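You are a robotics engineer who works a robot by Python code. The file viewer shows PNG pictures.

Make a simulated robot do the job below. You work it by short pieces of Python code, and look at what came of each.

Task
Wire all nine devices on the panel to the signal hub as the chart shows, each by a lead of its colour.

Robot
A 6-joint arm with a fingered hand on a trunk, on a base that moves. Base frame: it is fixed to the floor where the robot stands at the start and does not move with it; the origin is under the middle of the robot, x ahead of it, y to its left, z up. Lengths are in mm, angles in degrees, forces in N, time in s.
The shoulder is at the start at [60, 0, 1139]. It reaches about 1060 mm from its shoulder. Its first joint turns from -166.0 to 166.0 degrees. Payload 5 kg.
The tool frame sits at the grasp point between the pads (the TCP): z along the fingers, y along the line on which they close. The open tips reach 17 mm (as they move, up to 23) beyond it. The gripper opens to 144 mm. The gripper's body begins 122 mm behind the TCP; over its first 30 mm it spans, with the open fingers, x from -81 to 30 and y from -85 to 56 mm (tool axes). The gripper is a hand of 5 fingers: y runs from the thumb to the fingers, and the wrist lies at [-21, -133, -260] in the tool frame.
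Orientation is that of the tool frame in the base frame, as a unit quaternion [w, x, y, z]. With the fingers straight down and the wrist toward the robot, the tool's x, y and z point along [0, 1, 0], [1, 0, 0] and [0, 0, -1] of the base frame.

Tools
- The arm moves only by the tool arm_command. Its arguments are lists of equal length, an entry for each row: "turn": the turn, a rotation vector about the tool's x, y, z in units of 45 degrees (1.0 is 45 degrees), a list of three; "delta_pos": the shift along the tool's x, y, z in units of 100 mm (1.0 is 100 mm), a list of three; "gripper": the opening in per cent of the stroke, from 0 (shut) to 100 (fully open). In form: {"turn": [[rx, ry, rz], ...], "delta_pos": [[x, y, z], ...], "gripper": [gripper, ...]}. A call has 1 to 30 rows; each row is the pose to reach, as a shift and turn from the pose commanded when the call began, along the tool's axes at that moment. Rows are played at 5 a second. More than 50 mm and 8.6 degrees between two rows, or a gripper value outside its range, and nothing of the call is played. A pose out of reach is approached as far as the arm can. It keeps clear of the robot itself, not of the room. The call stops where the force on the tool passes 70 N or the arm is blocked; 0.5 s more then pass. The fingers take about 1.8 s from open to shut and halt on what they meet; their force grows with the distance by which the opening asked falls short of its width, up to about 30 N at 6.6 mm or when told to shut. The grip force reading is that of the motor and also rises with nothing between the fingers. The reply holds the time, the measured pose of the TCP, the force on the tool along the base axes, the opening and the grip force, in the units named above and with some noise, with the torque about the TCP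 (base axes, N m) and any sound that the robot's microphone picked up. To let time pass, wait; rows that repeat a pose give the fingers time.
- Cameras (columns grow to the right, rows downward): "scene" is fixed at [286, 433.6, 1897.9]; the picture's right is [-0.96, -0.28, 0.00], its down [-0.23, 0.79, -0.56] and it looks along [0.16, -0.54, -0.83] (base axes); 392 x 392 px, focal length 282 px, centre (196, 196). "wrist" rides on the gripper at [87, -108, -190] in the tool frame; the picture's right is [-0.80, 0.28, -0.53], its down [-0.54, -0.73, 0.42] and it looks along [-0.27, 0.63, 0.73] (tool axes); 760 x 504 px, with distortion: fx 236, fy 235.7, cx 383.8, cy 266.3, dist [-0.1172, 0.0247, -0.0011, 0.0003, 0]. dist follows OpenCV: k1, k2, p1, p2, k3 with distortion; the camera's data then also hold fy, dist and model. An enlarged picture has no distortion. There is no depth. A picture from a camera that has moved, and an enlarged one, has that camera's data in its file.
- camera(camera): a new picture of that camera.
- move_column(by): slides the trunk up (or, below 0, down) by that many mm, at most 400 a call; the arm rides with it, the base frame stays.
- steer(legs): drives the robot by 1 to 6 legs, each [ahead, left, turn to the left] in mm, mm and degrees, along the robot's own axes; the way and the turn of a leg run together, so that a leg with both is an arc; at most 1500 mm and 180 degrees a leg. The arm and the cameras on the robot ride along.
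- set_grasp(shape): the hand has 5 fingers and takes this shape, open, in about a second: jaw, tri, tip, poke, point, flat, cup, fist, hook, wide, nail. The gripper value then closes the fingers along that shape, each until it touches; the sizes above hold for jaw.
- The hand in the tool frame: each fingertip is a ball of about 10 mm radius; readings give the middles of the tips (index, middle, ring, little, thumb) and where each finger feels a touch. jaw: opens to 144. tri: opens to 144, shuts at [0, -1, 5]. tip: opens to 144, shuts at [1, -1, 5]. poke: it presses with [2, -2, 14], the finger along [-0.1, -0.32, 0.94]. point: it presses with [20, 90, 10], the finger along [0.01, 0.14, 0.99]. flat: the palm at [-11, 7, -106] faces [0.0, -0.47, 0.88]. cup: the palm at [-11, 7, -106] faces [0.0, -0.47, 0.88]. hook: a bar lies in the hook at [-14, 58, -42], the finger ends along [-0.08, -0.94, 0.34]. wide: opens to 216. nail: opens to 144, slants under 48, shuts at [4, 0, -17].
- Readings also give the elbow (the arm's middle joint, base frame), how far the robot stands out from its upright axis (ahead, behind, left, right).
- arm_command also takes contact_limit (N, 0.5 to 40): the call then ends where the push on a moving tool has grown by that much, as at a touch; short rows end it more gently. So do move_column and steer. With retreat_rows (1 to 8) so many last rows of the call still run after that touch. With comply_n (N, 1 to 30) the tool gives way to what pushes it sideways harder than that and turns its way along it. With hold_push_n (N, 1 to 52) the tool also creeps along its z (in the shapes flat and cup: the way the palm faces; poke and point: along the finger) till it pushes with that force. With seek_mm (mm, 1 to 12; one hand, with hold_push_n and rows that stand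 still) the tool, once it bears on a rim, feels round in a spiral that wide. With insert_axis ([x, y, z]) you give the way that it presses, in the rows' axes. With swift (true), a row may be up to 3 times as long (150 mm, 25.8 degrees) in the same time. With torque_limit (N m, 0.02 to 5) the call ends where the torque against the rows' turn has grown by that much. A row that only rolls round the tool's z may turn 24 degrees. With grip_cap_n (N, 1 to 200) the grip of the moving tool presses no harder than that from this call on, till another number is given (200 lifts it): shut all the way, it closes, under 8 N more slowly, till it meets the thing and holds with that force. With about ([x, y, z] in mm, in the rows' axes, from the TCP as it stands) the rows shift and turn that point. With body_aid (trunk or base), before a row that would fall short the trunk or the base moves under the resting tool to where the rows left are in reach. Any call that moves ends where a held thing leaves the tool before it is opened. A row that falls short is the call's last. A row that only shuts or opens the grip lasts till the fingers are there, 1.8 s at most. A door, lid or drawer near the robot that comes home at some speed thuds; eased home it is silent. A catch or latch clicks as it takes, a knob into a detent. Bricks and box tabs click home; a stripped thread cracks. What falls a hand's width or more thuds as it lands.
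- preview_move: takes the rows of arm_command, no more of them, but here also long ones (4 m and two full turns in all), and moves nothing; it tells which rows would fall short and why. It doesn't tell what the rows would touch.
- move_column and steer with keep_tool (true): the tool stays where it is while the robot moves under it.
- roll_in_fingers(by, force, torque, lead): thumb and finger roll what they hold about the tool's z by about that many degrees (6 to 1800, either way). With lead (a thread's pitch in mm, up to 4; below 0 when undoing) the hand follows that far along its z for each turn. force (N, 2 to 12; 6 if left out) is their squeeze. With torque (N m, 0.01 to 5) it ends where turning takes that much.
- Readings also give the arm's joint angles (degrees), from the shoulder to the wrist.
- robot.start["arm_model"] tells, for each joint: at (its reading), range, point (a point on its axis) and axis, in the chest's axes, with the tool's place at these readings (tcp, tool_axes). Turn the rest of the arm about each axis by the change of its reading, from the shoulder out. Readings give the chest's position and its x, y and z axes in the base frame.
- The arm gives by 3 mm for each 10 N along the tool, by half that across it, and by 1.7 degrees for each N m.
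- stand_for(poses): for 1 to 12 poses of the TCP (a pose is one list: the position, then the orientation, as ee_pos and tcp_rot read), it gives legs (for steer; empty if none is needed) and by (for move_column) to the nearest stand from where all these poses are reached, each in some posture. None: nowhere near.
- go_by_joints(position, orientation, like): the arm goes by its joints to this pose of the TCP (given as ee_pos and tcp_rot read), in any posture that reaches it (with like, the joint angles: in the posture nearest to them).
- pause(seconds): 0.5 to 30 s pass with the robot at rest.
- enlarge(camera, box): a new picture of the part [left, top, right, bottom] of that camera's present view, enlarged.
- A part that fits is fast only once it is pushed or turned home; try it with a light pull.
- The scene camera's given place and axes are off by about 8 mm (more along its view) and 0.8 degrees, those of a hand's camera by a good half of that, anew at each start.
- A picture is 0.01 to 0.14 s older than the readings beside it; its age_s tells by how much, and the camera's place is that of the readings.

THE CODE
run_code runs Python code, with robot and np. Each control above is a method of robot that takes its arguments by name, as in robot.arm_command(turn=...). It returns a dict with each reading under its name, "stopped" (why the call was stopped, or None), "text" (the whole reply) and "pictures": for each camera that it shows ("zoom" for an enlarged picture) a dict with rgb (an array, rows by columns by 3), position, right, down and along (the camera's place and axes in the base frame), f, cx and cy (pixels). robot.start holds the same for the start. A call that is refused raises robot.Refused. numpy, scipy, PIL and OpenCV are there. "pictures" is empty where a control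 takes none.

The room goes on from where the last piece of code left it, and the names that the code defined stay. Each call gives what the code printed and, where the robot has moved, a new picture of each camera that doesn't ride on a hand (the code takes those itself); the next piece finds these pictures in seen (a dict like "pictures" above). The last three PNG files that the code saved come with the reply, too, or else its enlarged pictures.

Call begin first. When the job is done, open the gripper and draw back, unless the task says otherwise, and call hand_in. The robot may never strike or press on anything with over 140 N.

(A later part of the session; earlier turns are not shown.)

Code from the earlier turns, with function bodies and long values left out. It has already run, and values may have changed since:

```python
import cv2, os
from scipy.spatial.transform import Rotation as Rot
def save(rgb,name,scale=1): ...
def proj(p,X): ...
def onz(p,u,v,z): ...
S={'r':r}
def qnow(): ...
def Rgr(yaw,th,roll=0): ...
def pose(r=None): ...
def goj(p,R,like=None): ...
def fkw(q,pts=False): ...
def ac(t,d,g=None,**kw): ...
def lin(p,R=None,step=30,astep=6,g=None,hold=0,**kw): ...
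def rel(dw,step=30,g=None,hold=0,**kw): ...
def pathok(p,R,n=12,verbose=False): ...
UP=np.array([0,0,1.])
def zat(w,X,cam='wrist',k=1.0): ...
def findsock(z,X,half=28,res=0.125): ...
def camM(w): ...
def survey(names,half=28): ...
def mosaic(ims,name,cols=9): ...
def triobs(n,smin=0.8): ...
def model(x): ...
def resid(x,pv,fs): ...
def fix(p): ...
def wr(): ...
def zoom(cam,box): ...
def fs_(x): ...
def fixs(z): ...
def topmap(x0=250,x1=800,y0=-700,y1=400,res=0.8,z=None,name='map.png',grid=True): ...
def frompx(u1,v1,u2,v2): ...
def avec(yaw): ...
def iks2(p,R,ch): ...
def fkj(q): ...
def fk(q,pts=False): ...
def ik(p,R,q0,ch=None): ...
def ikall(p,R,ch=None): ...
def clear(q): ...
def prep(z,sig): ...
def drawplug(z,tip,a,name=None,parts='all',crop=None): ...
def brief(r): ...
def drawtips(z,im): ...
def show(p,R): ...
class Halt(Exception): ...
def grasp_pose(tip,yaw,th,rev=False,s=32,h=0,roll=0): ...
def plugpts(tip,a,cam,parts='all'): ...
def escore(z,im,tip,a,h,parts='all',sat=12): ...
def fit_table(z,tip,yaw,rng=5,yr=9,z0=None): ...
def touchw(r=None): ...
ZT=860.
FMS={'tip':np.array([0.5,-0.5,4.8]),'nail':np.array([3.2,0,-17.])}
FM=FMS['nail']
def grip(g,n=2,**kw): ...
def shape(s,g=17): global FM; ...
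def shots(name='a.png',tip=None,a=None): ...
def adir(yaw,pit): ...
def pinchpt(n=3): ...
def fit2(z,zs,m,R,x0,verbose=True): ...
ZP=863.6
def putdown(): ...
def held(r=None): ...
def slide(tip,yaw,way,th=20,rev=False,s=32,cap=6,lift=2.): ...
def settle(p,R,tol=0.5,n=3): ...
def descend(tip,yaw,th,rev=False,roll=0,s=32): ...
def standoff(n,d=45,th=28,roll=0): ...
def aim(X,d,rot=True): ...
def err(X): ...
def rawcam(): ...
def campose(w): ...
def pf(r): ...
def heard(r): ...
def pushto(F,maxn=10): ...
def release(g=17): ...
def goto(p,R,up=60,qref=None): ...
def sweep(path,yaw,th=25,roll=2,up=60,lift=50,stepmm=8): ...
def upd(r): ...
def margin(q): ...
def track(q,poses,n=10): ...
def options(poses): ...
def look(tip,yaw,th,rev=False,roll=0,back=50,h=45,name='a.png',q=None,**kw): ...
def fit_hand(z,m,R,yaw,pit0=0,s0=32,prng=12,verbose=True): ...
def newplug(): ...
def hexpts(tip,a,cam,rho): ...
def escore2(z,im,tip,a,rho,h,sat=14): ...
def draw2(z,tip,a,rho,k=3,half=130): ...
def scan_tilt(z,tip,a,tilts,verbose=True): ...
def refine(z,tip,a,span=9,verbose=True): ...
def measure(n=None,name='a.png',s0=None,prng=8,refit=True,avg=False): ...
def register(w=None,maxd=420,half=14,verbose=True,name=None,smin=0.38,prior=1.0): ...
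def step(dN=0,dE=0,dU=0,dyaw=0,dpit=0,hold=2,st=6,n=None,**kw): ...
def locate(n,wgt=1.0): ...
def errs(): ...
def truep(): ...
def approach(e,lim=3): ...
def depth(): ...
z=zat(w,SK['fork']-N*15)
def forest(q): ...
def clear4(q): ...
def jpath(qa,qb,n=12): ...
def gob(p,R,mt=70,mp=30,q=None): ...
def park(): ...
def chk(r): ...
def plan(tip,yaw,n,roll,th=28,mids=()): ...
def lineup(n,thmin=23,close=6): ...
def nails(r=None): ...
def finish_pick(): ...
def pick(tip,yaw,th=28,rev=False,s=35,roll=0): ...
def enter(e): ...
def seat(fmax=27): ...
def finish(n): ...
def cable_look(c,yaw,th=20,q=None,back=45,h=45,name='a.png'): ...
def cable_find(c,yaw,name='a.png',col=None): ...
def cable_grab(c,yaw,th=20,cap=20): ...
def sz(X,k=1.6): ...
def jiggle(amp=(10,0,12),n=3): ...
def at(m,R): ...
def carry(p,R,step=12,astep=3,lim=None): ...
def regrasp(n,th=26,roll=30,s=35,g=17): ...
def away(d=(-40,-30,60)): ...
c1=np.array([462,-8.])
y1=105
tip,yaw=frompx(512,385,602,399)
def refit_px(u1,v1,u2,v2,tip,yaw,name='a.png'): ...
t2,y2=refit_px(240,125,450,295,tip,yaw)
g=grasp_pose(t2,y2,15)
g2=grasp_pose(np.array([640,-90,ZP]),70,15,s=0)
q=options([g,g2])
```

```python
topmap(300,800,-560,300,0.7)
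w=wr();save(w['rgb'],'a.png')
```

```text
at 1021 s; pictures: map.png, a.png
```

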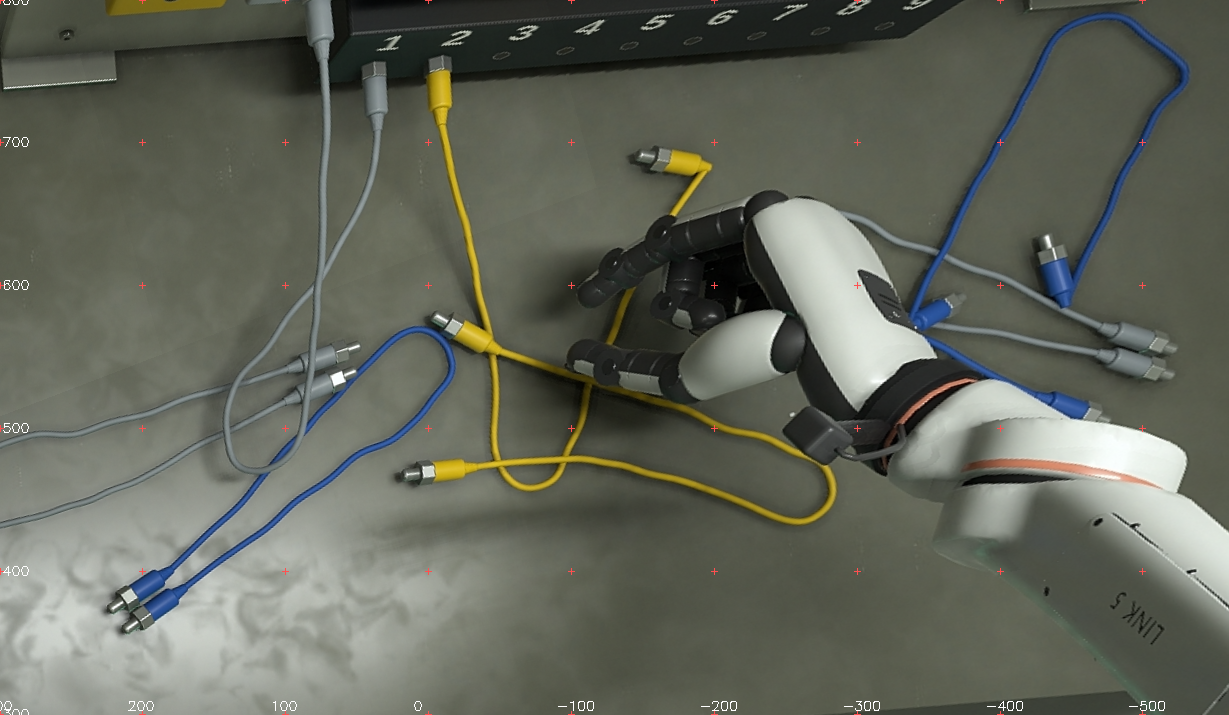

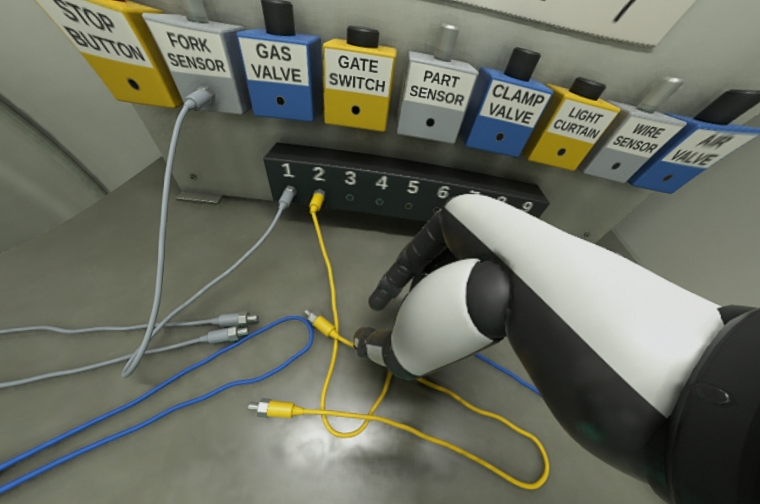

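```python
print(t2,y2,q,S['shape'])
for th in (15,20,26):
    g=grasp_pose(t2,y2,th,s=32,roll=2)
    R=Rgr(70,th,2);way=[g,(np.array([640,-90,ZT+17])-R@FM,R)]
    print('th',th);options(way)
FM0=FM;FM=FMS['nail']
for yw in (50,60,70,80):
    print('nail yaw',yw);plan(np.array([640,-90,ZP])+avec(yw)*32,yw,3,30,26)
FM=FM0
```

```text
[582.3    1.29 863.6 ] 61.01500684154909 [  6.82  14.66 138.35  12.8  -14.72  21.32] tip
th 15
[  7.  15. 137.   9. -11.  23.] (np.float64(0.0), 11, 12, 9, [22, 32, 440], array([ 17.,  24., 120., -81., -12.,  99.]))
th 20
[ 11.  15. 138. -15. -16.  50.] (np.float64(0.0), 7, 10, 15, [22, 35, 432], array([ 20.,  25., 120., -76., -18.,  98.]))
[  11.   15.  138.  157.   16. -138.] (np.float64(0.0), 7, 10, 15, [22, 35, 432], array([ 20.,  25., 120.,  94.,  18., -91.]))
th 26
[ 15.  17. 139. -27. -24.  66.] (np.float64(0.0), 5, 9, 24, [21, 38, 424], array([ 23.,  27., 120., -73., -26.,  99.]))
[  15.   17.  139.  140.   24. -126.] (np.float64(0.0), 5, 9, 24, [21, 38, 424], array([ 23.,  27., 120.,  94.,  26., -94.]))
nail yaw 50
[ 15.  27. 128.  -6. -22.  52.] (np.float64(30.3), 49, 0, 5, [5, 13, 442], array([  3.,  26., 107., 164., -30., -62.]))
[  15.   27.  128.  163.   22. -140.] (np.float64(67.1), 109, 0, 4, [5, 13, 442], array([  3.,  26., 107., 164., -30., -62.]))
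nail yaw 60
[ 19.  29. 125. -34. -24.  70.] (np.float64(0.0), 20, 19, 2, [5, 13, 434], array([  3.,  26., 107., -23.,  30., 103.]))
[  19.   29.  125.  133.   24. -123.] (np.float64(30.3), 22, 0, 2, [5, 13, 434], array([  3.,  26., 107., 164., -30., -62.]))
nail yaw 70
[ 22.  31. 121. -57. -28.  84.] (np.float64(61.0), 110, 0, 3, [5, 13, 429], array([  3.,  26., 107., -23.,  30., 103.]))
[  22.   31.  121.  108.   29. -110.] (np.float64(0.0), 68, 22, 4, [5, 13, 429], array([  3.,  26., 107., -23.,  30., 103.]))
nail yaw 80
[ 25.  33. 116. -74. -35.  94.] (np.float64(98.9), 116, 0, 4, [5, 13, 405], array([  3.,  26., 107., -23.,  30., 103.]))
[  25.   33.  116.   88.   35. -103.] (np.float64(0.0), 48, 23, 7, [5, 13, 405], array([  3.,  26., 107., -23.,  30., 103.]))
at 1021 s; pictures: none, as the robot has not moved
```

```python
t2,y2=look(t2,y2,20,q=np.array([11,15,138,-15,-16,50.]))
```

```text
look [582.3    1.29 863.6 ] 61.0 -> [581.7   -1.57 863.6 ] 61.5 0.61 [ 18.    6.3 141.7 -42.7 -14.   70.2]
at 1029 s; pictures: scene, a.png
```

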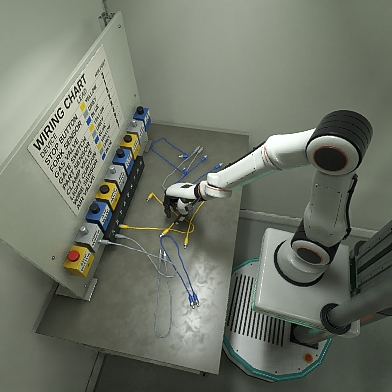

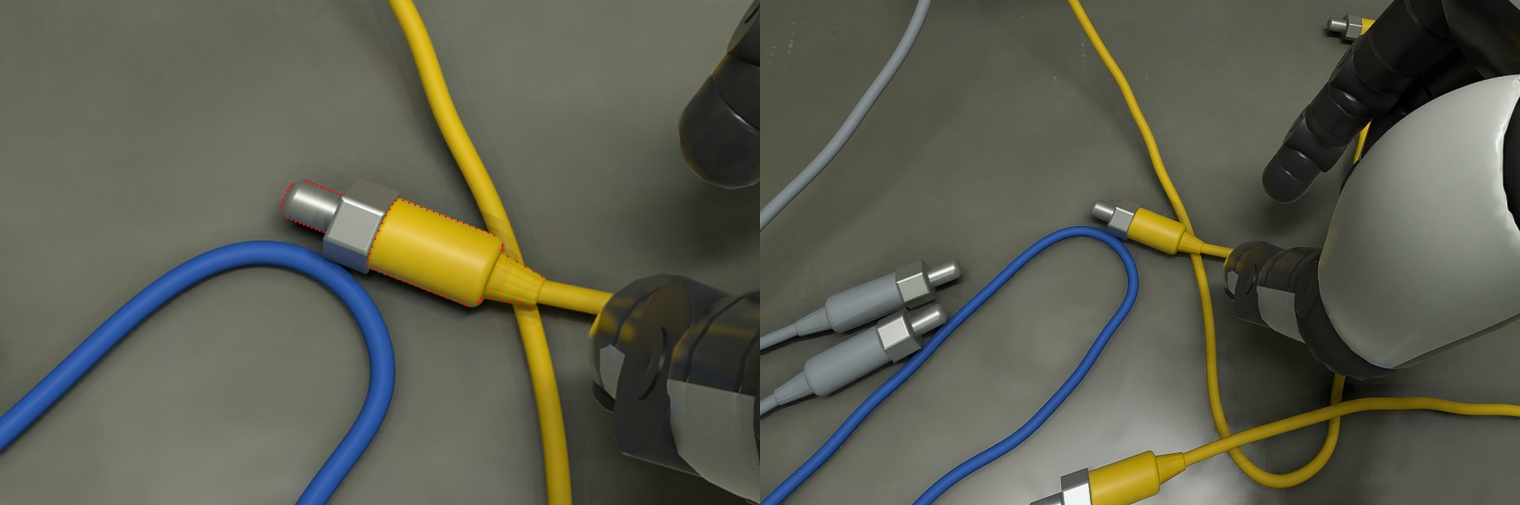

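```python
slide(t2,y2,[((600,-65),61),((638,-92),58)],th=20,s=35,cap=6,lift=6)
p,R=pose();chk(rel(-avec(60)*50,step=15,hold=2))
w=wr();z=zat(w,np.array([630,-85,ZP]),k=3);save(z['rgb'],'a.png')
```

```text
STOPPED: stopped in row 10: the force on the tool changed by as much as was asked; the commanded po
tips above table 14.9 xy err [-0.76  0.6 ] touch None None [-0.2, -0.3, 1.3]
{'ee_pos': [563.7, -33.8, 879.6], 'contact_force': [0.6, 1.2, 2.2], 'mean force': [0.74, 0.94, 2.25], 'gripper_width': 3.4, 'gripper_force': 4.4, 'touch': [[-0.4, 5.1, 10.0], None, None, None, [-1.3, -7.1, 9.1]]} tips [1.3, 12.2, 5.9] [-0.6, -14.6, 5.5] []
Traceback (most recent call last):
  File "code114", line 1, in <module>
    slide(t2,y2,[((600,-65),61),((638,-92),58)],th=20,s=35,cap=6,lift=6)
    ~~~~~^^^^^^^^^^^^^^^^^^^^^^^^^^^^^^^^^^^^^^^^^^^^^^^^^^^^^^^^^^^^^^^
  File "code51", line 8, in slide
    if not held(): grip(17);rel([0,0,40]);raise Halt('not held')
                                          ^^^^^^^^^^^^^^^^^^^^^^
Halt: not held
at 1039 s; pictures: scene
```

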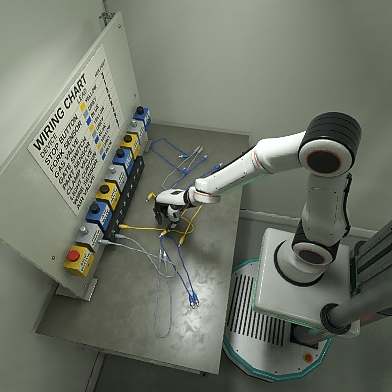

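```python
chk(rel(-avec(60)*50+UP*5,step=15,hold=2))
w=wr();z=zat(w,np.array([570,-35,ZP]),k=2);save(z['rgb'],'a.png')
```

```text
at 1041 s; pictures: scene, a.png
```

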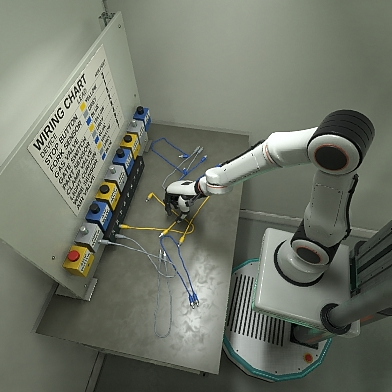

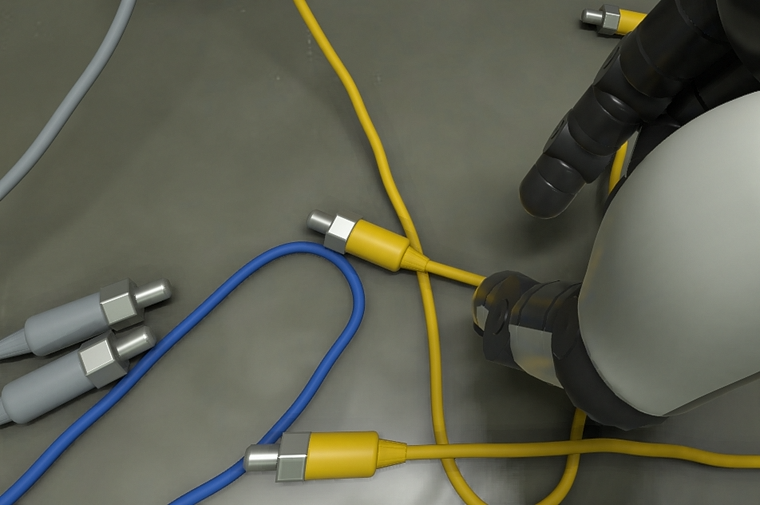

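```python
save(w['rgb'],'a.png');topmap(350,750,-400,200,0.5);print(S['r']['touch'] if 'touch' in S['r'] else None, pose())
```

```text
None (array([539.4, -77.9, 926.1]), array([[ 0.46,  0.88,  0.14],
       [ 0.82, -0.48,  0.32],
       [ 0.35, -0.04, -0.94]]))
at 1041 s; pictures: a.png, map.png
```

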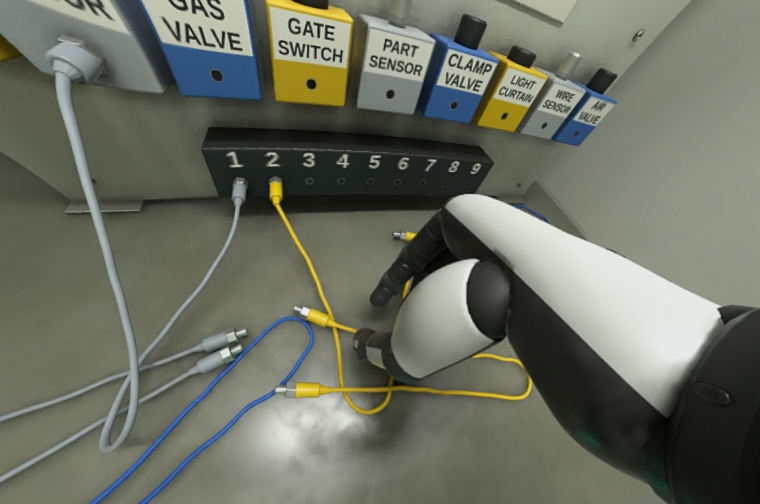

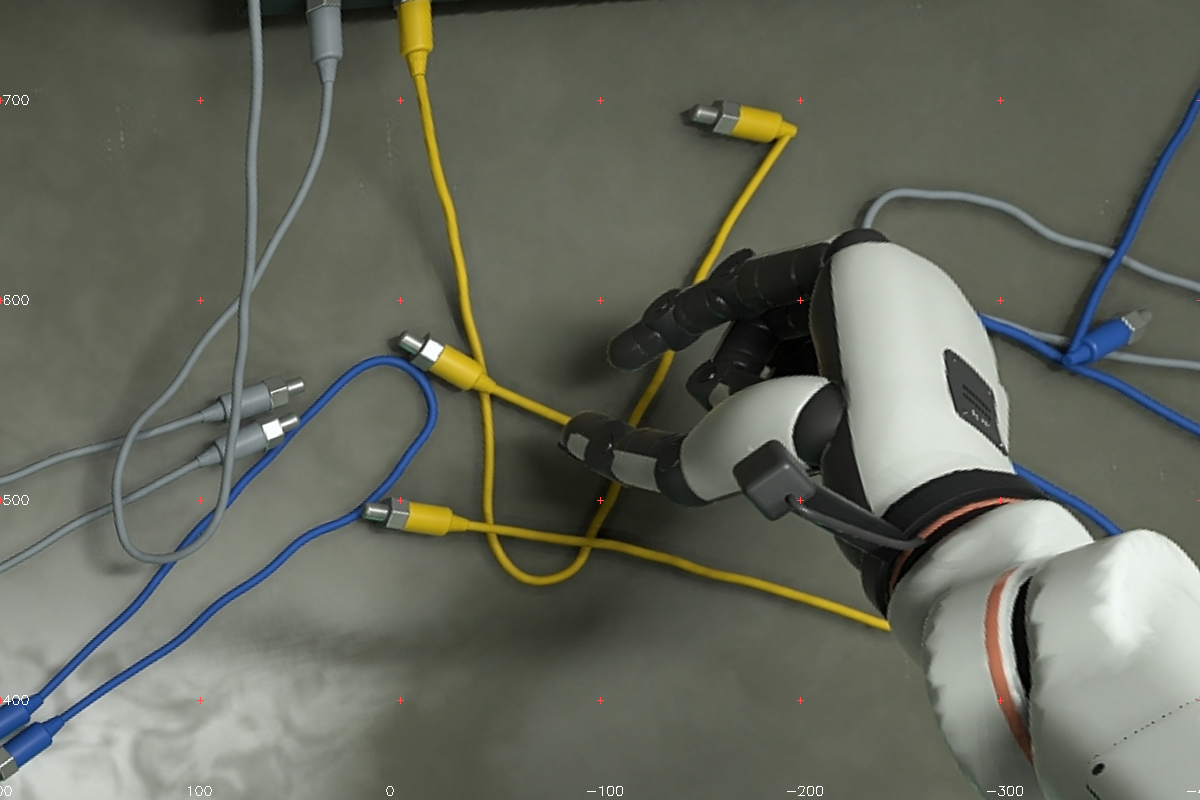

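```python
def wmap(c,half=70,res=0.2,z=None,name='a.png',marks=(),k=2.2):
    z=ZP-3 if z is None else z
    w=wr();zz=zat(w,np.r_[c[:2],z],k=k)
    xs=np.arange(c[0]+half,c[0]-half,-res);ys=np.arange(c[1]+half*1.4,c[1]-half*1.4,-res)
    X=np.stack(np.broadcast_arrays(xs[:,None],ys[None,:],z),-1).astype(float)
    uv=proj(zz,X).astype(np.float32);out=cv2.remap(zz['rgb'],uv[...,0],uv[...,1],cv2.INTER_LINEAR)
    uw=proj(w,X).astype(np.float32);bad=(uv[...,0]<0)|(uv[...,1]<0)|(uv[...,0]>zz['rgb'].shape[1]-1)|(uv[...,1]>zz['rgb'].shape[0]-1)
    out[bad]=cv2.remap(w['rgb'],uw[...,0],uw[...,1],cv2.INTER_LINEAR)[bad]
    px=lambda x,y:(int((ys[0]-y)/res),int((xs[0]-x)/res))
    for x in np.arange(np.ceil(xs[-1]/20)*20,xs[0],20):
        cv2.putText(out,str(int(x)),(2,px(x,0)[1]+4),0,0.45,(255,255,255))
        for y in np.arange(np.ceil(ys[-1]/20)*20,ys[0],20): cv2.drawMarker(out,px(x,y),(255,80,80),cv2.MARKER_CROSS,7)
    for y in np.arange(np.ceil(ys[-1]/20)*20,ys[0],20): cv2.putText(out,str(int(y)),(px(0,y)[0]-14,out.shape[0]-5),0,0.45,(255,255,255))
    for m in marks: cv2.circle(out,px(m[0],m[1]),int(10/res),(0,255,0),1)
    save(out,name);S['w2w']=lambda u,v:np.array([xs[0]-v*res,ys[0]-u*res,ZP])
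    return w
w=wr();z=zat(w,t2-avec(y2)*27);t2,y2,s_=fit_table(z,t2,y2);print(t2,y2,s_)
c=t2-avec(y2)*34
wmap(c,60,0.18,marks=[c+avec(80+90)*19.5,c-avec(80+90)*19.5]);
```

```text
[582.47   2.71 863.6 ] 60.24769116741302 0.6301645511778653
at 1041 s; pictures: a.png
```

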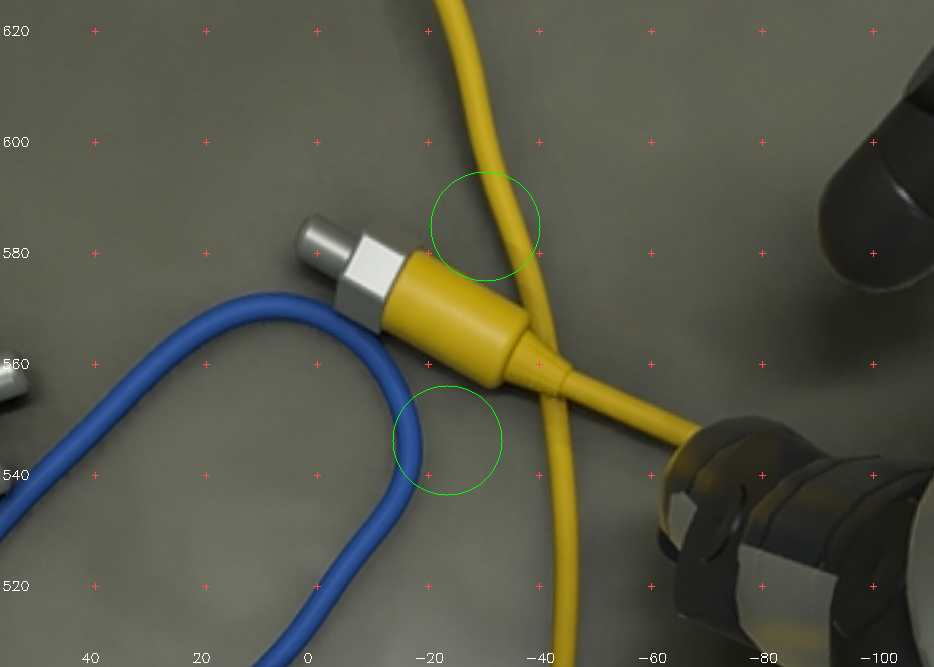

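```python
grip(15)
c=np.array([566,-27.,ZP]);hy=88
pg,R=grasp_pose(c,hy,20,s=0,roll=2);print(pathok(pg+UP*45,R,16))
carry(pg+UP*45,R)
r=descend(c,hy,20,roll=2,s=0)
for i in range(3):
    p,R=pose();h=(p+R@FM)[2]-ZT;f=(S['r'].get('mean force') or S['r']['contact_force'])[2]
    print(h,f)
    if h<11.3 or f>4: break
    rel([0,0,-1.0],step=1,hold=2)
r=grip(0,5,grip_cap_n=7);brief(r)
w=wr();z=zat(w,c,k=1.6);save(z['rgb'],'a.png')
```

```text
(np.float64(0.0005125342556433193), np.float64(5.127341820800176), array([ 19.64,  14.42, 129.35, -92.5 , -30.44, 105.91]))
STOPPED: stopped in row 12: the force on the tool changed by as much as was asked; the commanded po
tips above table 15.6 xy err [1.62 0.23] touch [[-7.2, 22.5, 16.4], None, None, None, None] [[590.1, -30.9, 861.4], None] [-0.2, 0.6, 2.0]
15.569466098971589 2.0
13.869466098971657 3.11
14.170941193521116 6.71
{'ee_pos': [567.1, -29.4, 877.7], 'contact_force': [0.5, 0.2, 6.5], 'mean force': [1.07, -0.06, 6.24], 'gripper_width': 7.1, 'gripper_force': 7.2, 'touch': [[0.6, 8.1, 9.6], None, None, None, [-3.2, -9.3, 7.8]]} tips [2.0, 13.4, 5.9] [0.5, -16.3, 4.2] []
at 1054 s; pictures: scene, a.png
```

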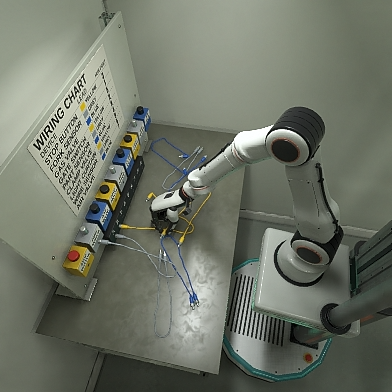

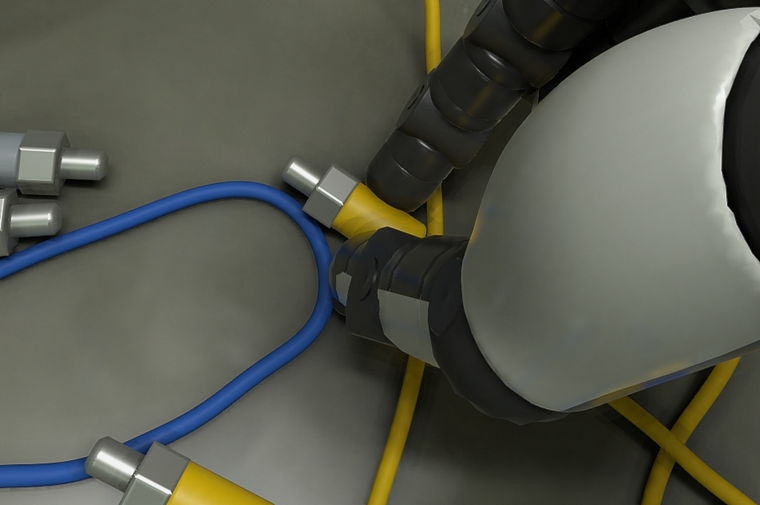

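```python
r=rel([0,0,11],step=1.5,hold=2);brief(r)
if held() and not r['stopped']:
    p,R=pose()
    r=lin(p+np.array([35,-40,0]),R,step=6,hold=1);brief(r)
w=wr();z=zat(w,pose()[0],k=2);save(z['rgb'],'a.png')
```

```text
{'ee_pos': [565.0, -28.3, 886.5], 'contact_force': [-0.4, -1.1, -0.8], 'mean force': [-0.08, 0.15, -0.19], 'gripper_width': 4.3, 'gripper_force': 3.1, 'touch': [[2.1, 6.8, 8.7], None, None, None, [-2.3, -7.5, 8.4]]} tips [0.9, 15.0, 6.0] [0.3, -16.0, 4.8] []
STOPPED: stopped in row 9: the held thing left the tool; the commanded pose is now the measured one
{'ee_pos': [592.4, -58.9, 887.2], 'contact_force': [-1.2, -0.9, 0.9], 'mean force': None, 'gripper_width': 0.0, 'gripper_force': 4.0, 'touch': None} tips [1.9, 8.2, 6.8] [-0.2, -10.6, 4.4] []
at 1058 s; pictures: scene, a.png
```

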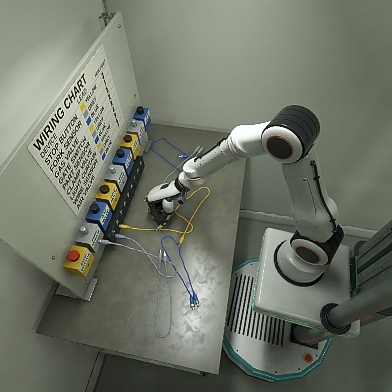

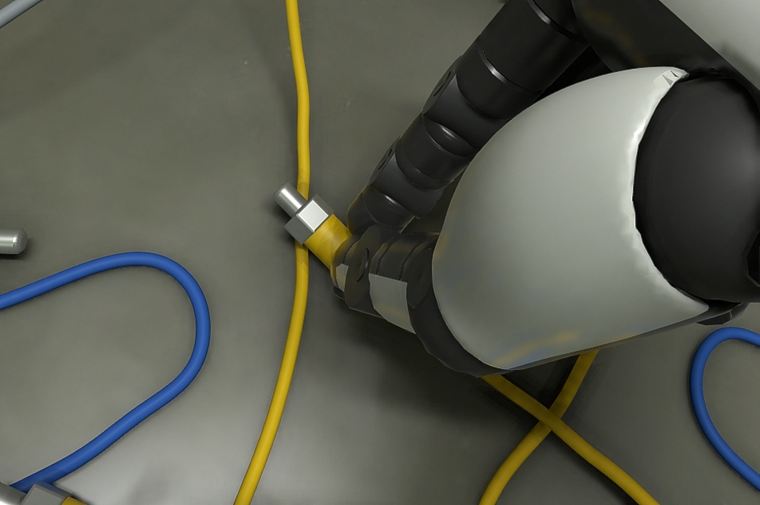

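```python
grip(15);chk(rel([0,0,30],step=10));chk(rel(-avec(75)*50+UP*5,step=15,hold=2))
w=wmap(np.array([590,-60.]),70,0.2)
```

```text
at 1062 s; pictures: scene, a.png
```

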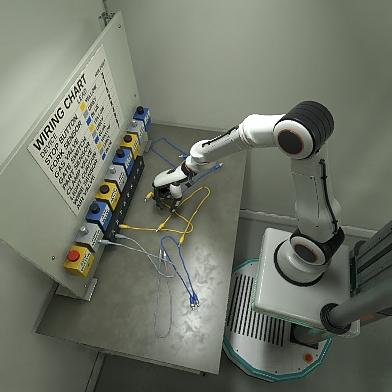

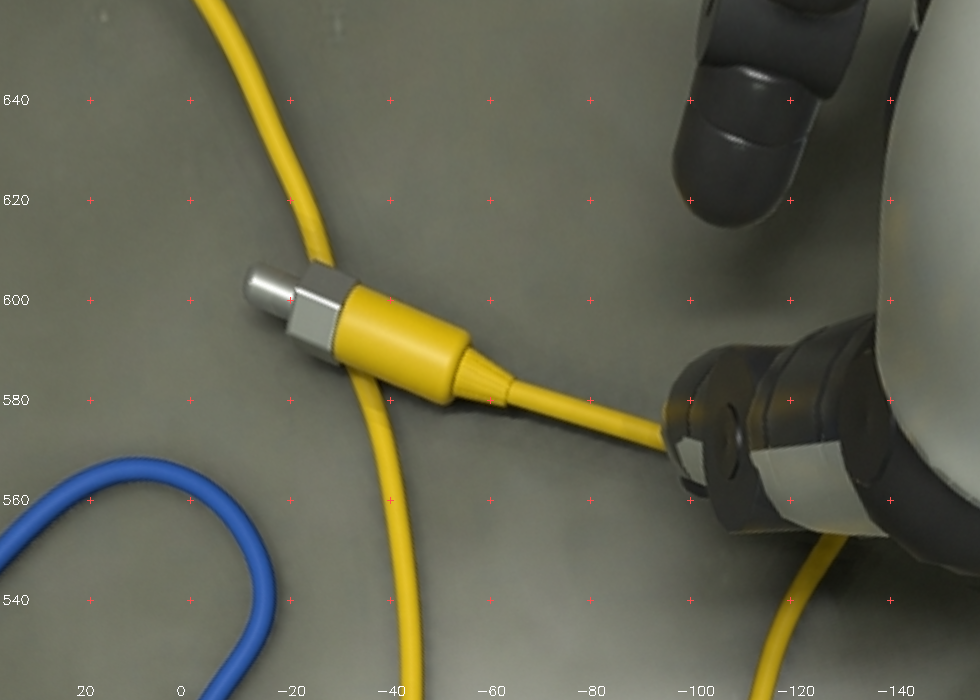

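```python
c=np.array([588.5,-46.,ZP]);hy=80
pg,R=grasp_pose(c,hy,20,s=0,roll=2)
r=descend(c,hy,20,roll=2,s=0)
for i in range(3):
    p,R=pose();h=(p+R@FM)[2]-ZT;f=(S['r'].get('mean force') or S['r']['contact_force'])[2]
    print(h,f)
    if h<14.2 or f>3: break
    rel([0,0,-1.0],step=1,hold=2)
r=grip(0,5,grip_cap_n=7);brief(r)
if held():
    r=rel([0,0,3.5],step=1.2,hold=1);brief(r)
    p,R=pose();m=p+R@FM
    R2=Rgr(72,20,2)
    r=lin(np.array([605,-80,m[2]])-R@FM,R,step=5,hold=1);brief(r)
    if not r['stopped']:
        r=lin(np.array([640,-92,m[2]-1])-R2@FM,R2,step=6,hold=1);brief(r)
grip(15);chk(rel([0,0,30],step=10));chk(rel(-avec(70)*50+UP*15,step=15,hold=2))
w=wmap(np.array([620,-80.]),85,0.25)
```

```text
STOPPED: stopped in row 10: the force on the tool changed by as much as was asked; the commanded po
tips above table 14.9 xy err [ 0.33 -1.01] touch None None [-0.4, 0.0, 1.4]
14.872268478776391 1.4
14.872268478776391 4.02
{'ee_pos': [588.4, -48.4, 879.0], 'contact_force': [-2.9, 0.9, 7.3], 'mean force': [-2.32, 0.12, 7.21], 'gripper_width': 3.4, 'gripper_force': 6.6, 'touch': [[1.3, 3.0, 8.3], None, None, None, [0.0, -11.4, 7.8]]} tips [1.6, 10.3, 5.5] [1.5, -20.1, 4.5] []
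at 1075 s; pictures: scene, a.png
```

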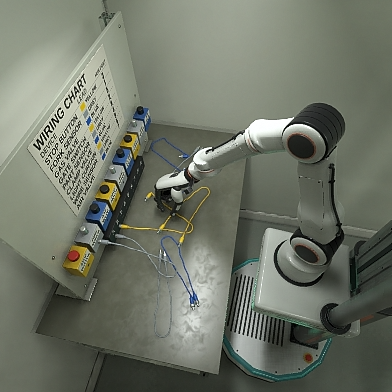

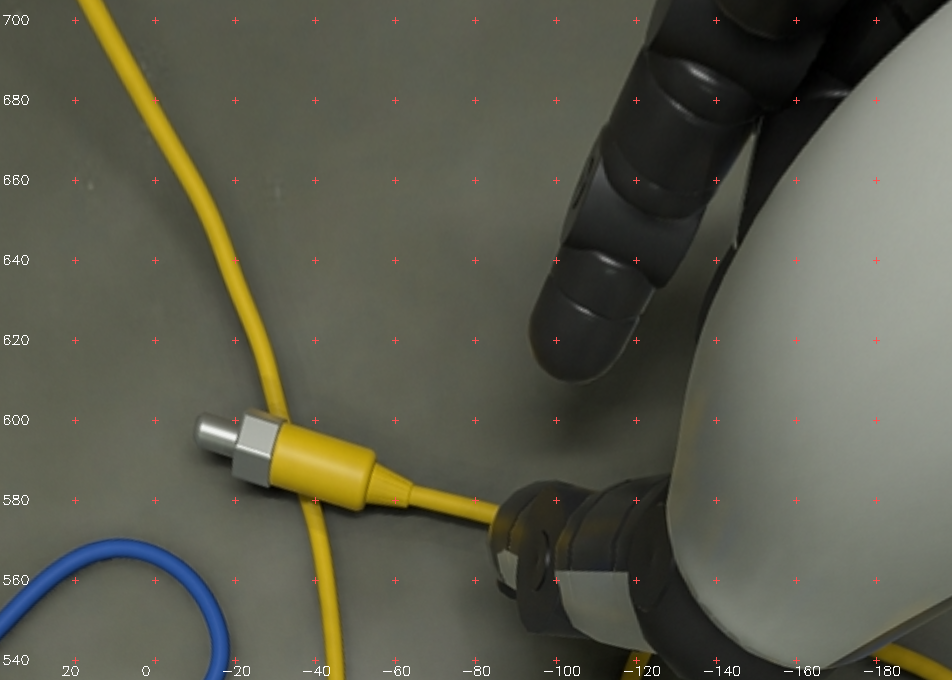

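```python
def gap(r=None):
    r=r or S['r'];k=[k for k in r if 'tip' in k.lower()];t=np.array(r[k[0]]);return np.linalg.norm(t[0]-t[4])-20
def tipheld(r=None):
    r=r or S['r'];t=r.get('touch');return bool(t) and t[0] is not None and t[4] is not None and gap(r)>5
print([k for k in S['r']])
c=np.array([585.5,-46.,ZP]);hy=82
r=descend(c,hy,20,roll=2,s=0)
r=grip(0,5,grip_cap_n=7);brief(r);print(gap())
if tipheld():
    r=rel([0,0,3.],step=1.2,hold=1);brief(r)
    p,R=pose();m=p+R@FM
    R2=Rgr(70,20,2)
    r=lin(np.array([595,-85,m[2]])-R@FM,R,step=5,hold=1);brief(r)
    if not r['stopped']:
        r=lin(np.array([640,-92,m[2]-1])-R2@FM,R2,step=6,hold=1);brief(r)
grip(15);chk(rel([0,0,30],step=10));chk(rel(-avec(70)*50+UP*15,step=15,hold=2))
w=wmap(np.array([620,-80.]),85,0.25)
```

```text
['stopped', 'text', 'clock', 'ee_pos', 'tcp_rot', 'contact_force', 'mean force', 'torque', 'gripper_width', 'gripper_force', 'shape', 'fingertips', 'joint angles', 'elbow', "joints allow a turn about the tool's z of", 'trunk travel left (down, up)', 'robot x, y, heading', 'stands out', 'chest position', 'chest axes', 'pictures']
STOPPED: stopped in row 10: the force on the tool changed by as much as was asked; the commanded po
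tips above table 15.1 xy err [0.05 1.58] touch None None [-0.2, -0.8, 2.5]
{'ee_pos': [586.3, -47.2, 879.9], 'contact_force': [-1.7, -0.5, 4.2], 'mean force': [-1.69, -0.26, 4.39], 'gripper_width': 4.2, 'gripper_force': 6.9, 'touch': [[0.3, 6.3, 9.8], None, None, None, [-0.7, -7.7, 7.0]]} tips [0.3, 12.9, 6.0] [0.2, -15.3, 5.6] []
8.203014023327366
{'ee_pos': [585.5, -45.8, 882.2], 'contact_force': [-0.5, 0.0, 0.4], 'mean force': None, 'gripper_width': 4.2, 'gripper_force': 6.9, 'touch': [[1.3, 6.1, 9.4], None, None, None, [-1.4, -7.5, 7.3]]} tips [0.3, 12.9, 6.0] [0.0, -14.9, 5.6] []
{'ee_pos': [594.9, -88.5, 882.7], 'contact_force': [1.6, 0.7, 0.5], 'mean force': None, 'gripper_width': 4.2, 'gripper_force': 6.8, 'touch': [[0.8, 6.2, 9.0], None, None, None, [-1.3, -7.0, 6.6]]} tips [0.3, 12.9, 6.0] [0.0, -14.9, 5.6] []
{'ee_pos': [641.0, -92.9, 881.4], 'contact_force': [0.5, -0.9, 0.4], 'mean force': None, 'gripper_width': 4.2, 'gripper_force': 6.6, 'touch': [[1.2, 6.2, 9.1], None, None, None, [-0.7, -7.2, 7.7]]} tips [0.3, 12.9, 6.0] [0.0, -14.9, 5.6] []
at 1093 s; pictures: scene, a.png
```

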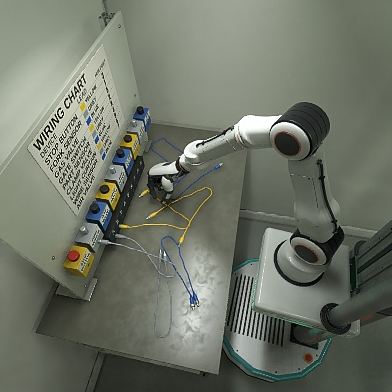

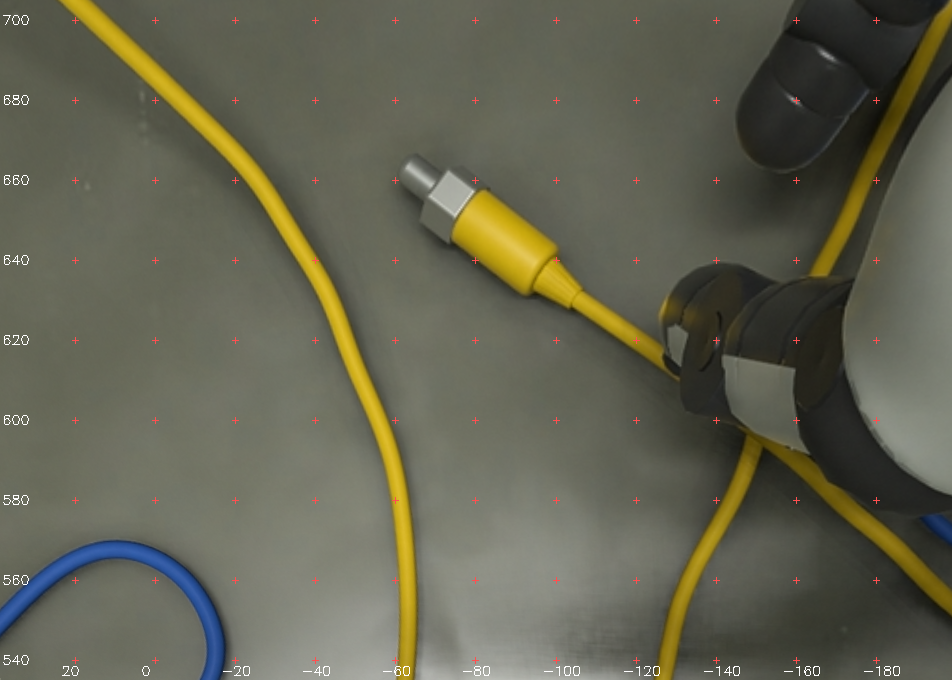

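```python
chk(rel([0,0,30],step=15));shape('nail')
tip=np.array([663.,-63,ZP]);yaw=52
q=plan(tip,yaw,3,30,26)
t2,y2=look(tip,yaw,26,q=np.array([15,27,128,-6,-22,52.]))
g=grasp_pose(t2,y2,26,s=36);qa,e=ik(g[0]+np.array([-15,0,55]),g[1],qnow());print(qa,e)
so=standoff(3,50,26,30)
for qb in ikall(*so):
    print(qb)
    print([np.round(fkw(qa+(qb-qa)*t)[0]).tolist() for t in np.linspace(0,1,6)], jpath(qa,qb,14))
```

```text
[ 16.  28. 127. -11. -22.  55.] (np.float64(30.2), 59, 0, 4, [5, 13, 442], array([  3.,  26., 107., 164., -30., -62.]))
[  16.   28.  127.  158.   22. -136.] (np.float64(52.9), 109, 0, 4, [5, 13, 442], array([  3.,  26., 107., 164., -30., -62.]))
look [663.  -63.  863.6] 52 -> [661.55 -62.92 863.6 ] 52.0 0.65 [ 22.4  19.5 130.5 -33.5 -19.3  70.5]
[ 16.34  17.79 130.4  -22.62 -15.54  62.73] 0.00012526550352890995
[  3.68  18.82 118.88 -23.93  24.64 105.52]
[[627.0, -88.0, 909.0], [634.0, -75.0, 910.0], [640.0, -61.0, 912.0], [645.0, -48.0, 914.0], [649.0, -35.0, 917.0], [650.0, -22.0, 921.0]] [ 52  64 442  21]
at 1101 s; pictures: scene, a.png
```

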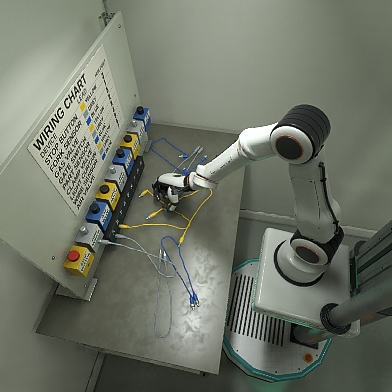

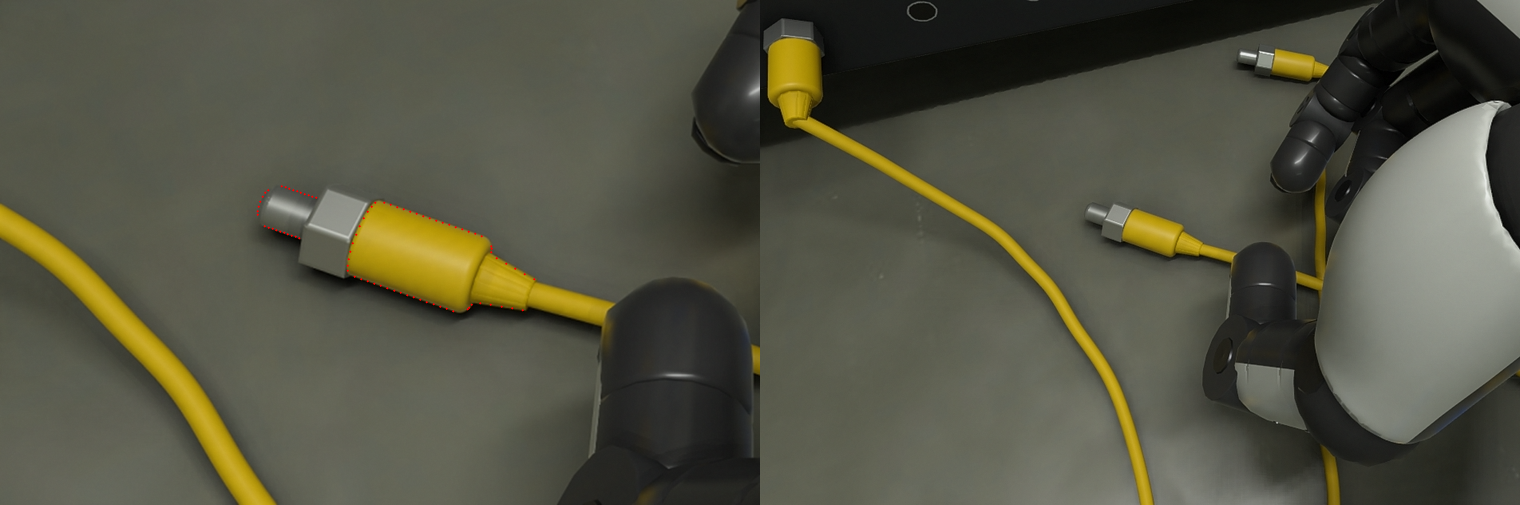

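```python
pick(t2,y2,26,s=36)
p,R=pose();carry(g[0]+np.array([-15,0,55]),R,step=8,lim=5)
brief(S['r']);w=wr();save(zat(w,pose()[0],k=2.5)['rgb'],'a.png')
```

```text
STOPPED: stopped in row 12: the force on the tool changed by as much as was asked; the commanded po
tips above table 10.6 xy err [0.5  0.08] touch [None, None, None, None, [-3.2, -17.7, -6.8]] [None, [625.2, -81.3, 858.6]] [-0.5, 1.0, 1.0]
down 10.9 2.48 [None, None, None, None, [-2.8, -18.0, -7.2]]
{'ee_pos': [642.8, -88.1, 853.5], 'contact_force': [-0.5, 0.5, 2.3], 'mean force': [-0.55, 0.84, 2.89], 'gripper_width': 9.7, 'gripper_force': 6.0, 'touch': [[4.5, 4.8, -14.7], None, None, None, [1.0, -12.2, -13.2]]} tips [5.1, 13.2, -15.8] [4.3, -16.6, -18.8] []
{'ee_pos': [642.7, -86.4, 862.4], 'contact_force': [-0.1, 0.0, -0.5], 'mean force': [-0.07, 0.13, -0.34], 'gripper_width': 7.4, 'gripper_force': 13.8, 'touch': [[3.4, 5.1, -15.1], None, None, None, [3.3, -8.3, -15.7]]} tips [5.6, 12.7, -16.9] [4.0, -17.0, -17.6] []
{'ee_pos': [626.8, -89.1, 910.7], 'contact_force': [-0.1, 0.0, -0.3], 'mean force': None, 'gripper_width': 7.4, 'gripper_force': 14.0, 'touch': [[3.8, 4.7, -14.7], None, None, None, [3.0, -7.5, -15.3]]} tips [5.6, 12.7, -16.9] [4.0, -17.0, -17.6] []
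at 1118 s; pictures: scene, a.png
```

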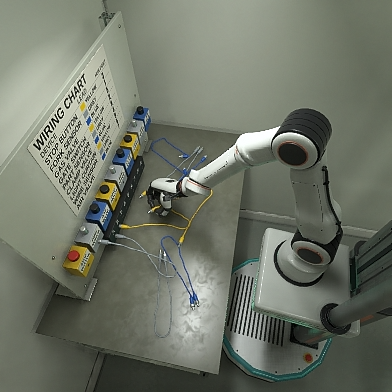

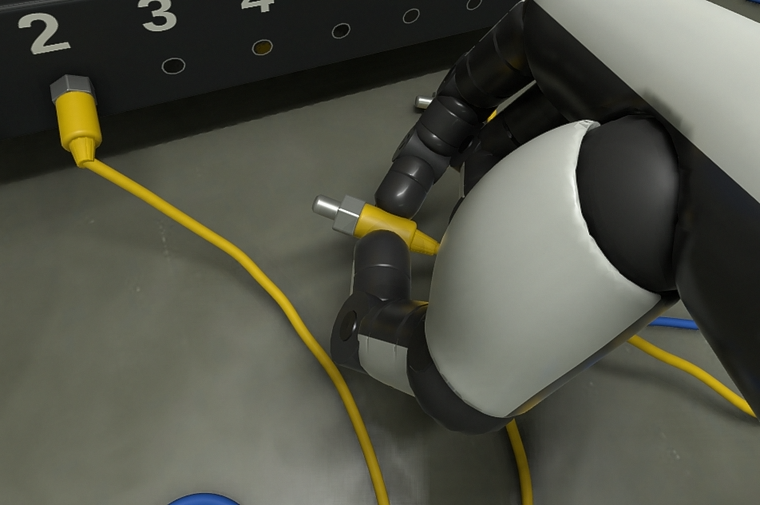

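```python
r=chk(goj(*so,like=qb));brief(r);print(qnow())
e=lineup(3)
```

```text
Traceback (most recent call last):
  File "code125", line 1, in <module>
    r=chk(goj(*so,like=qb));brief(r);print(qnow())
          ~~~^^^^^^^^^^^^^
  File "code7", line 13, in goj
    r=robot.go_by_joints(position=[float(x) for x in p],orientation=R2q(R),**kw)
Refused: it found no way there; nothing moved
at 1118 s; pictures: scene
```

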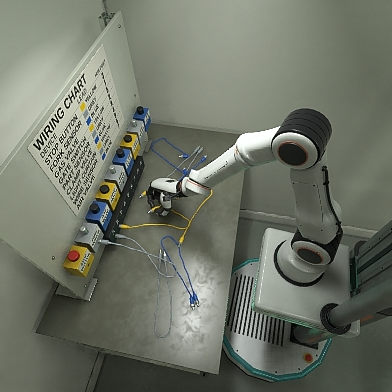

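```python
def jrows(qb,n=None,q0=None):
    q0=qnow() if q0 is None else q0
    p0,R0_=pose();pm,Rm=fkw(q0)
    if n is None:
        pe,Re=fkw(qb);n=int(np.clip(max(np.linalg.norm(pe-pm)/10,np.abs(qb-q0).max()/3),3,28))
    t=[];d=[]
    for i in range(1,n+1):
        p,R=fkw(q0+(qb-q0)*i/n)
        d.append((Rm.T@(p-pm)/100).tolist());t.append((np.degrees(Rot.from_matrix(Rm.T@R).as_rotvec())/45).tolist())
    return t,d
t,d=jrows(qb);print(len(t))
print(robot.preview_move(turn=t,delta_pos=d,gripper=[0]*len(t))['text'])
```

```text
13
every row is in reach
fingertips at the last pose, as now bent (base frame): [[649.0, -41.0, 931.0], [605.0, -57.0, 984.0], [579.0, -56.0, 984.0], [560.0, -55.0, 984.0], [645.0, -16.0, 947.0]]
at 1118 s; pictures: scene
```

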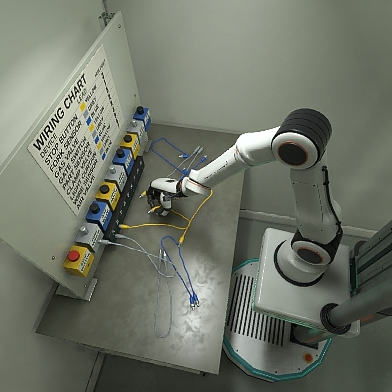

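```python
def jcarry(qb,lim=8):
    t,d=jrows(qb);r=chk(ac(t+[t[-1]],d+[d[-1]],contact_limit=lim));print('q',qnow(),'aim',qb);return r
r=jcarry(qb);brief(r)
if np.abs(qnow()-qb).max()<10: e=lineup(3)
```

```text
q [  3.6  18.8 119.  -23.8  24.1 105.6] aim [  3.68  18.82 118.88 -23.93  24.64 105.52]
{'ee_pos': [649.6, -20.6, 923.4], 'contact_force': [0.1, 0.6, -0.3], 'mean force': None, 'gripper_width': 5.4, 'gripper_force': 13.2, 'touch': [[7.3, 4.5, -15.3], None, None, None, [4.0, -8.4, -13.9]]} tips [8.9, 11.5, -16.3] [2.8, -15.7, -18.0] []
tilt scan -8:0.41 -5:0.44 -2:0.44 1:0.48 4:0.46 7:0.44 10:0.40
tip tool [32.6  -0.02  3.21] lean 23.7 skew 2.0 s 33.8 grip 6.3 13.4
register ['gas', 'gate', 'part', 3, 4, 5, 6, 7, 8, 9] shift [ 0.72 -1.79 -1.29] sd [0.13 0.1  0.09] res 0.09
tip-socket (in,right,up,yaw,pitch) [-49.01  -1.03   2.67   2.67   1.4 ]
register ['gas', 'gate', 'part', 3, 4, 5, 6, 7, 8] shift [-0.1   0.11 -0.85] sd [0.12 0.11 0.08] res 0.12
rel change [-0.02  1.42  0.41]
tip-socket (in,right,up,yaw,pitch) [-28.03   0.9   -0.34   0.9    0.75]
tilt scan -6:0.46 -3:0.49 -0:0.53 3:0.55 6:0.54 9:0.50 12:0.46
tip tool [32.58 -1.83  3.41] lean 23.9 skew -1.4 s 33.6 grip 5.3 13.0
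tip-socket (in,right,up,yaw,pitch) [-5.99 -1.61  0.74 -2.01  2.28]
tilt scan -4:0.47 -1:0.49 2:0.52 5:0.51 8:0.50 11:0.45 14:0.48
tip tool [32.68 -2.01  3.19] lean 23.3 skew -1.8 s 33.7 grip 5.3 13.8
tip-socket (in,right,up,yaw,pitch) [-4.98 -0.2   0.27 -1.15  2.87]
lean 25.2 (53, 29, 518)
at 1127 s; pictures: scene, a.png
```

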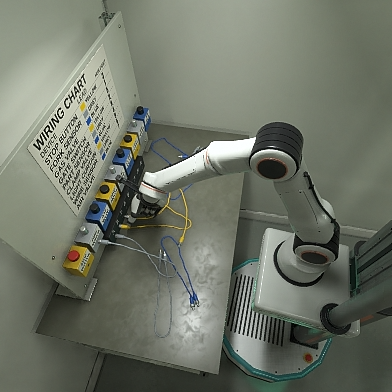

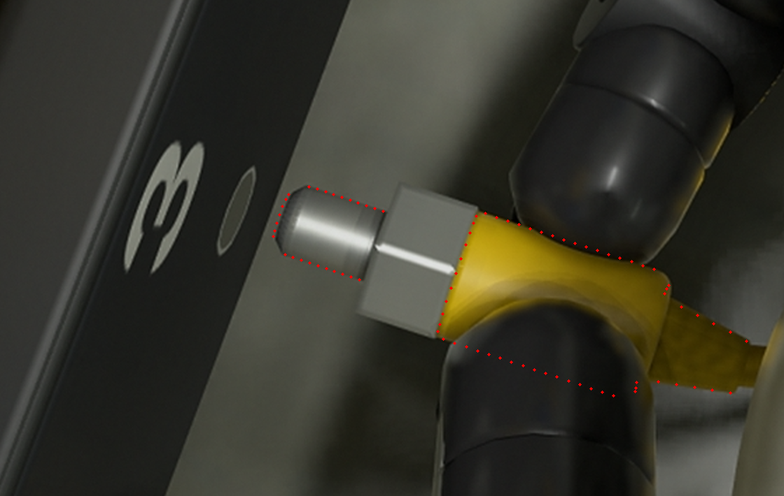

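```python
enter(e);finish(3)
```

```text
STOPPED: stopped in row 12: the force on the tool changed by as much as was asked; the commanded po
depth 1.6 force [ 0.76 -0.32 -0.36] 4.7 13.2
Traceback (most recent call last):
  File "code129", line 1, in <module>
    enter(e);finish(3)
    ~~~~~^^^
  File "code82", line 5, in enter
    measure(None,'b.png',refit=False);raise Halt('not entered')
                                      ^^^^^^^^^^^^^^^^^^^^^^^^^
Halt: not entered
at 1131 s; pictures: scene, b.png
```

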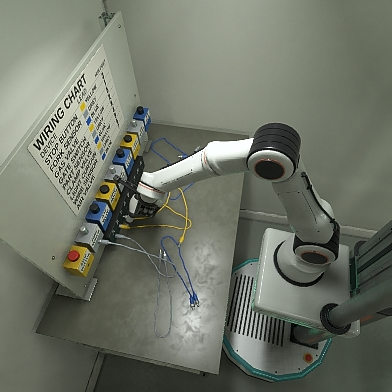

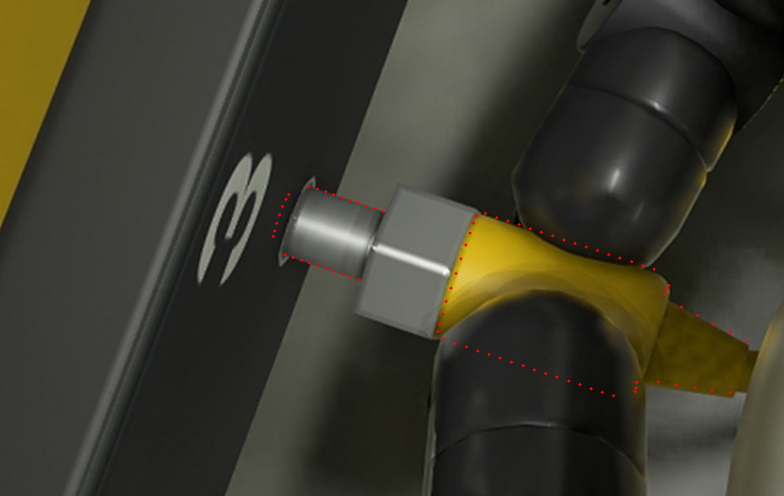

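```python
for i in range(3):
    r=step(dN=1.2,st=0.8,hold=2);print(depth(),pf(r),r['gripper_width'])
measure(None,'b.png',refit=False);
```

```text
2.6641533896640954 [ 1.71 -0.11 -0.53] 5.6
3.918164181890729 [ 1.82  0.37 -1.11] 4.9
5.804439699597477 [ 1.03  0.51 -0.81] 3.2
at 1135 s; pictures: scene, b.png
```

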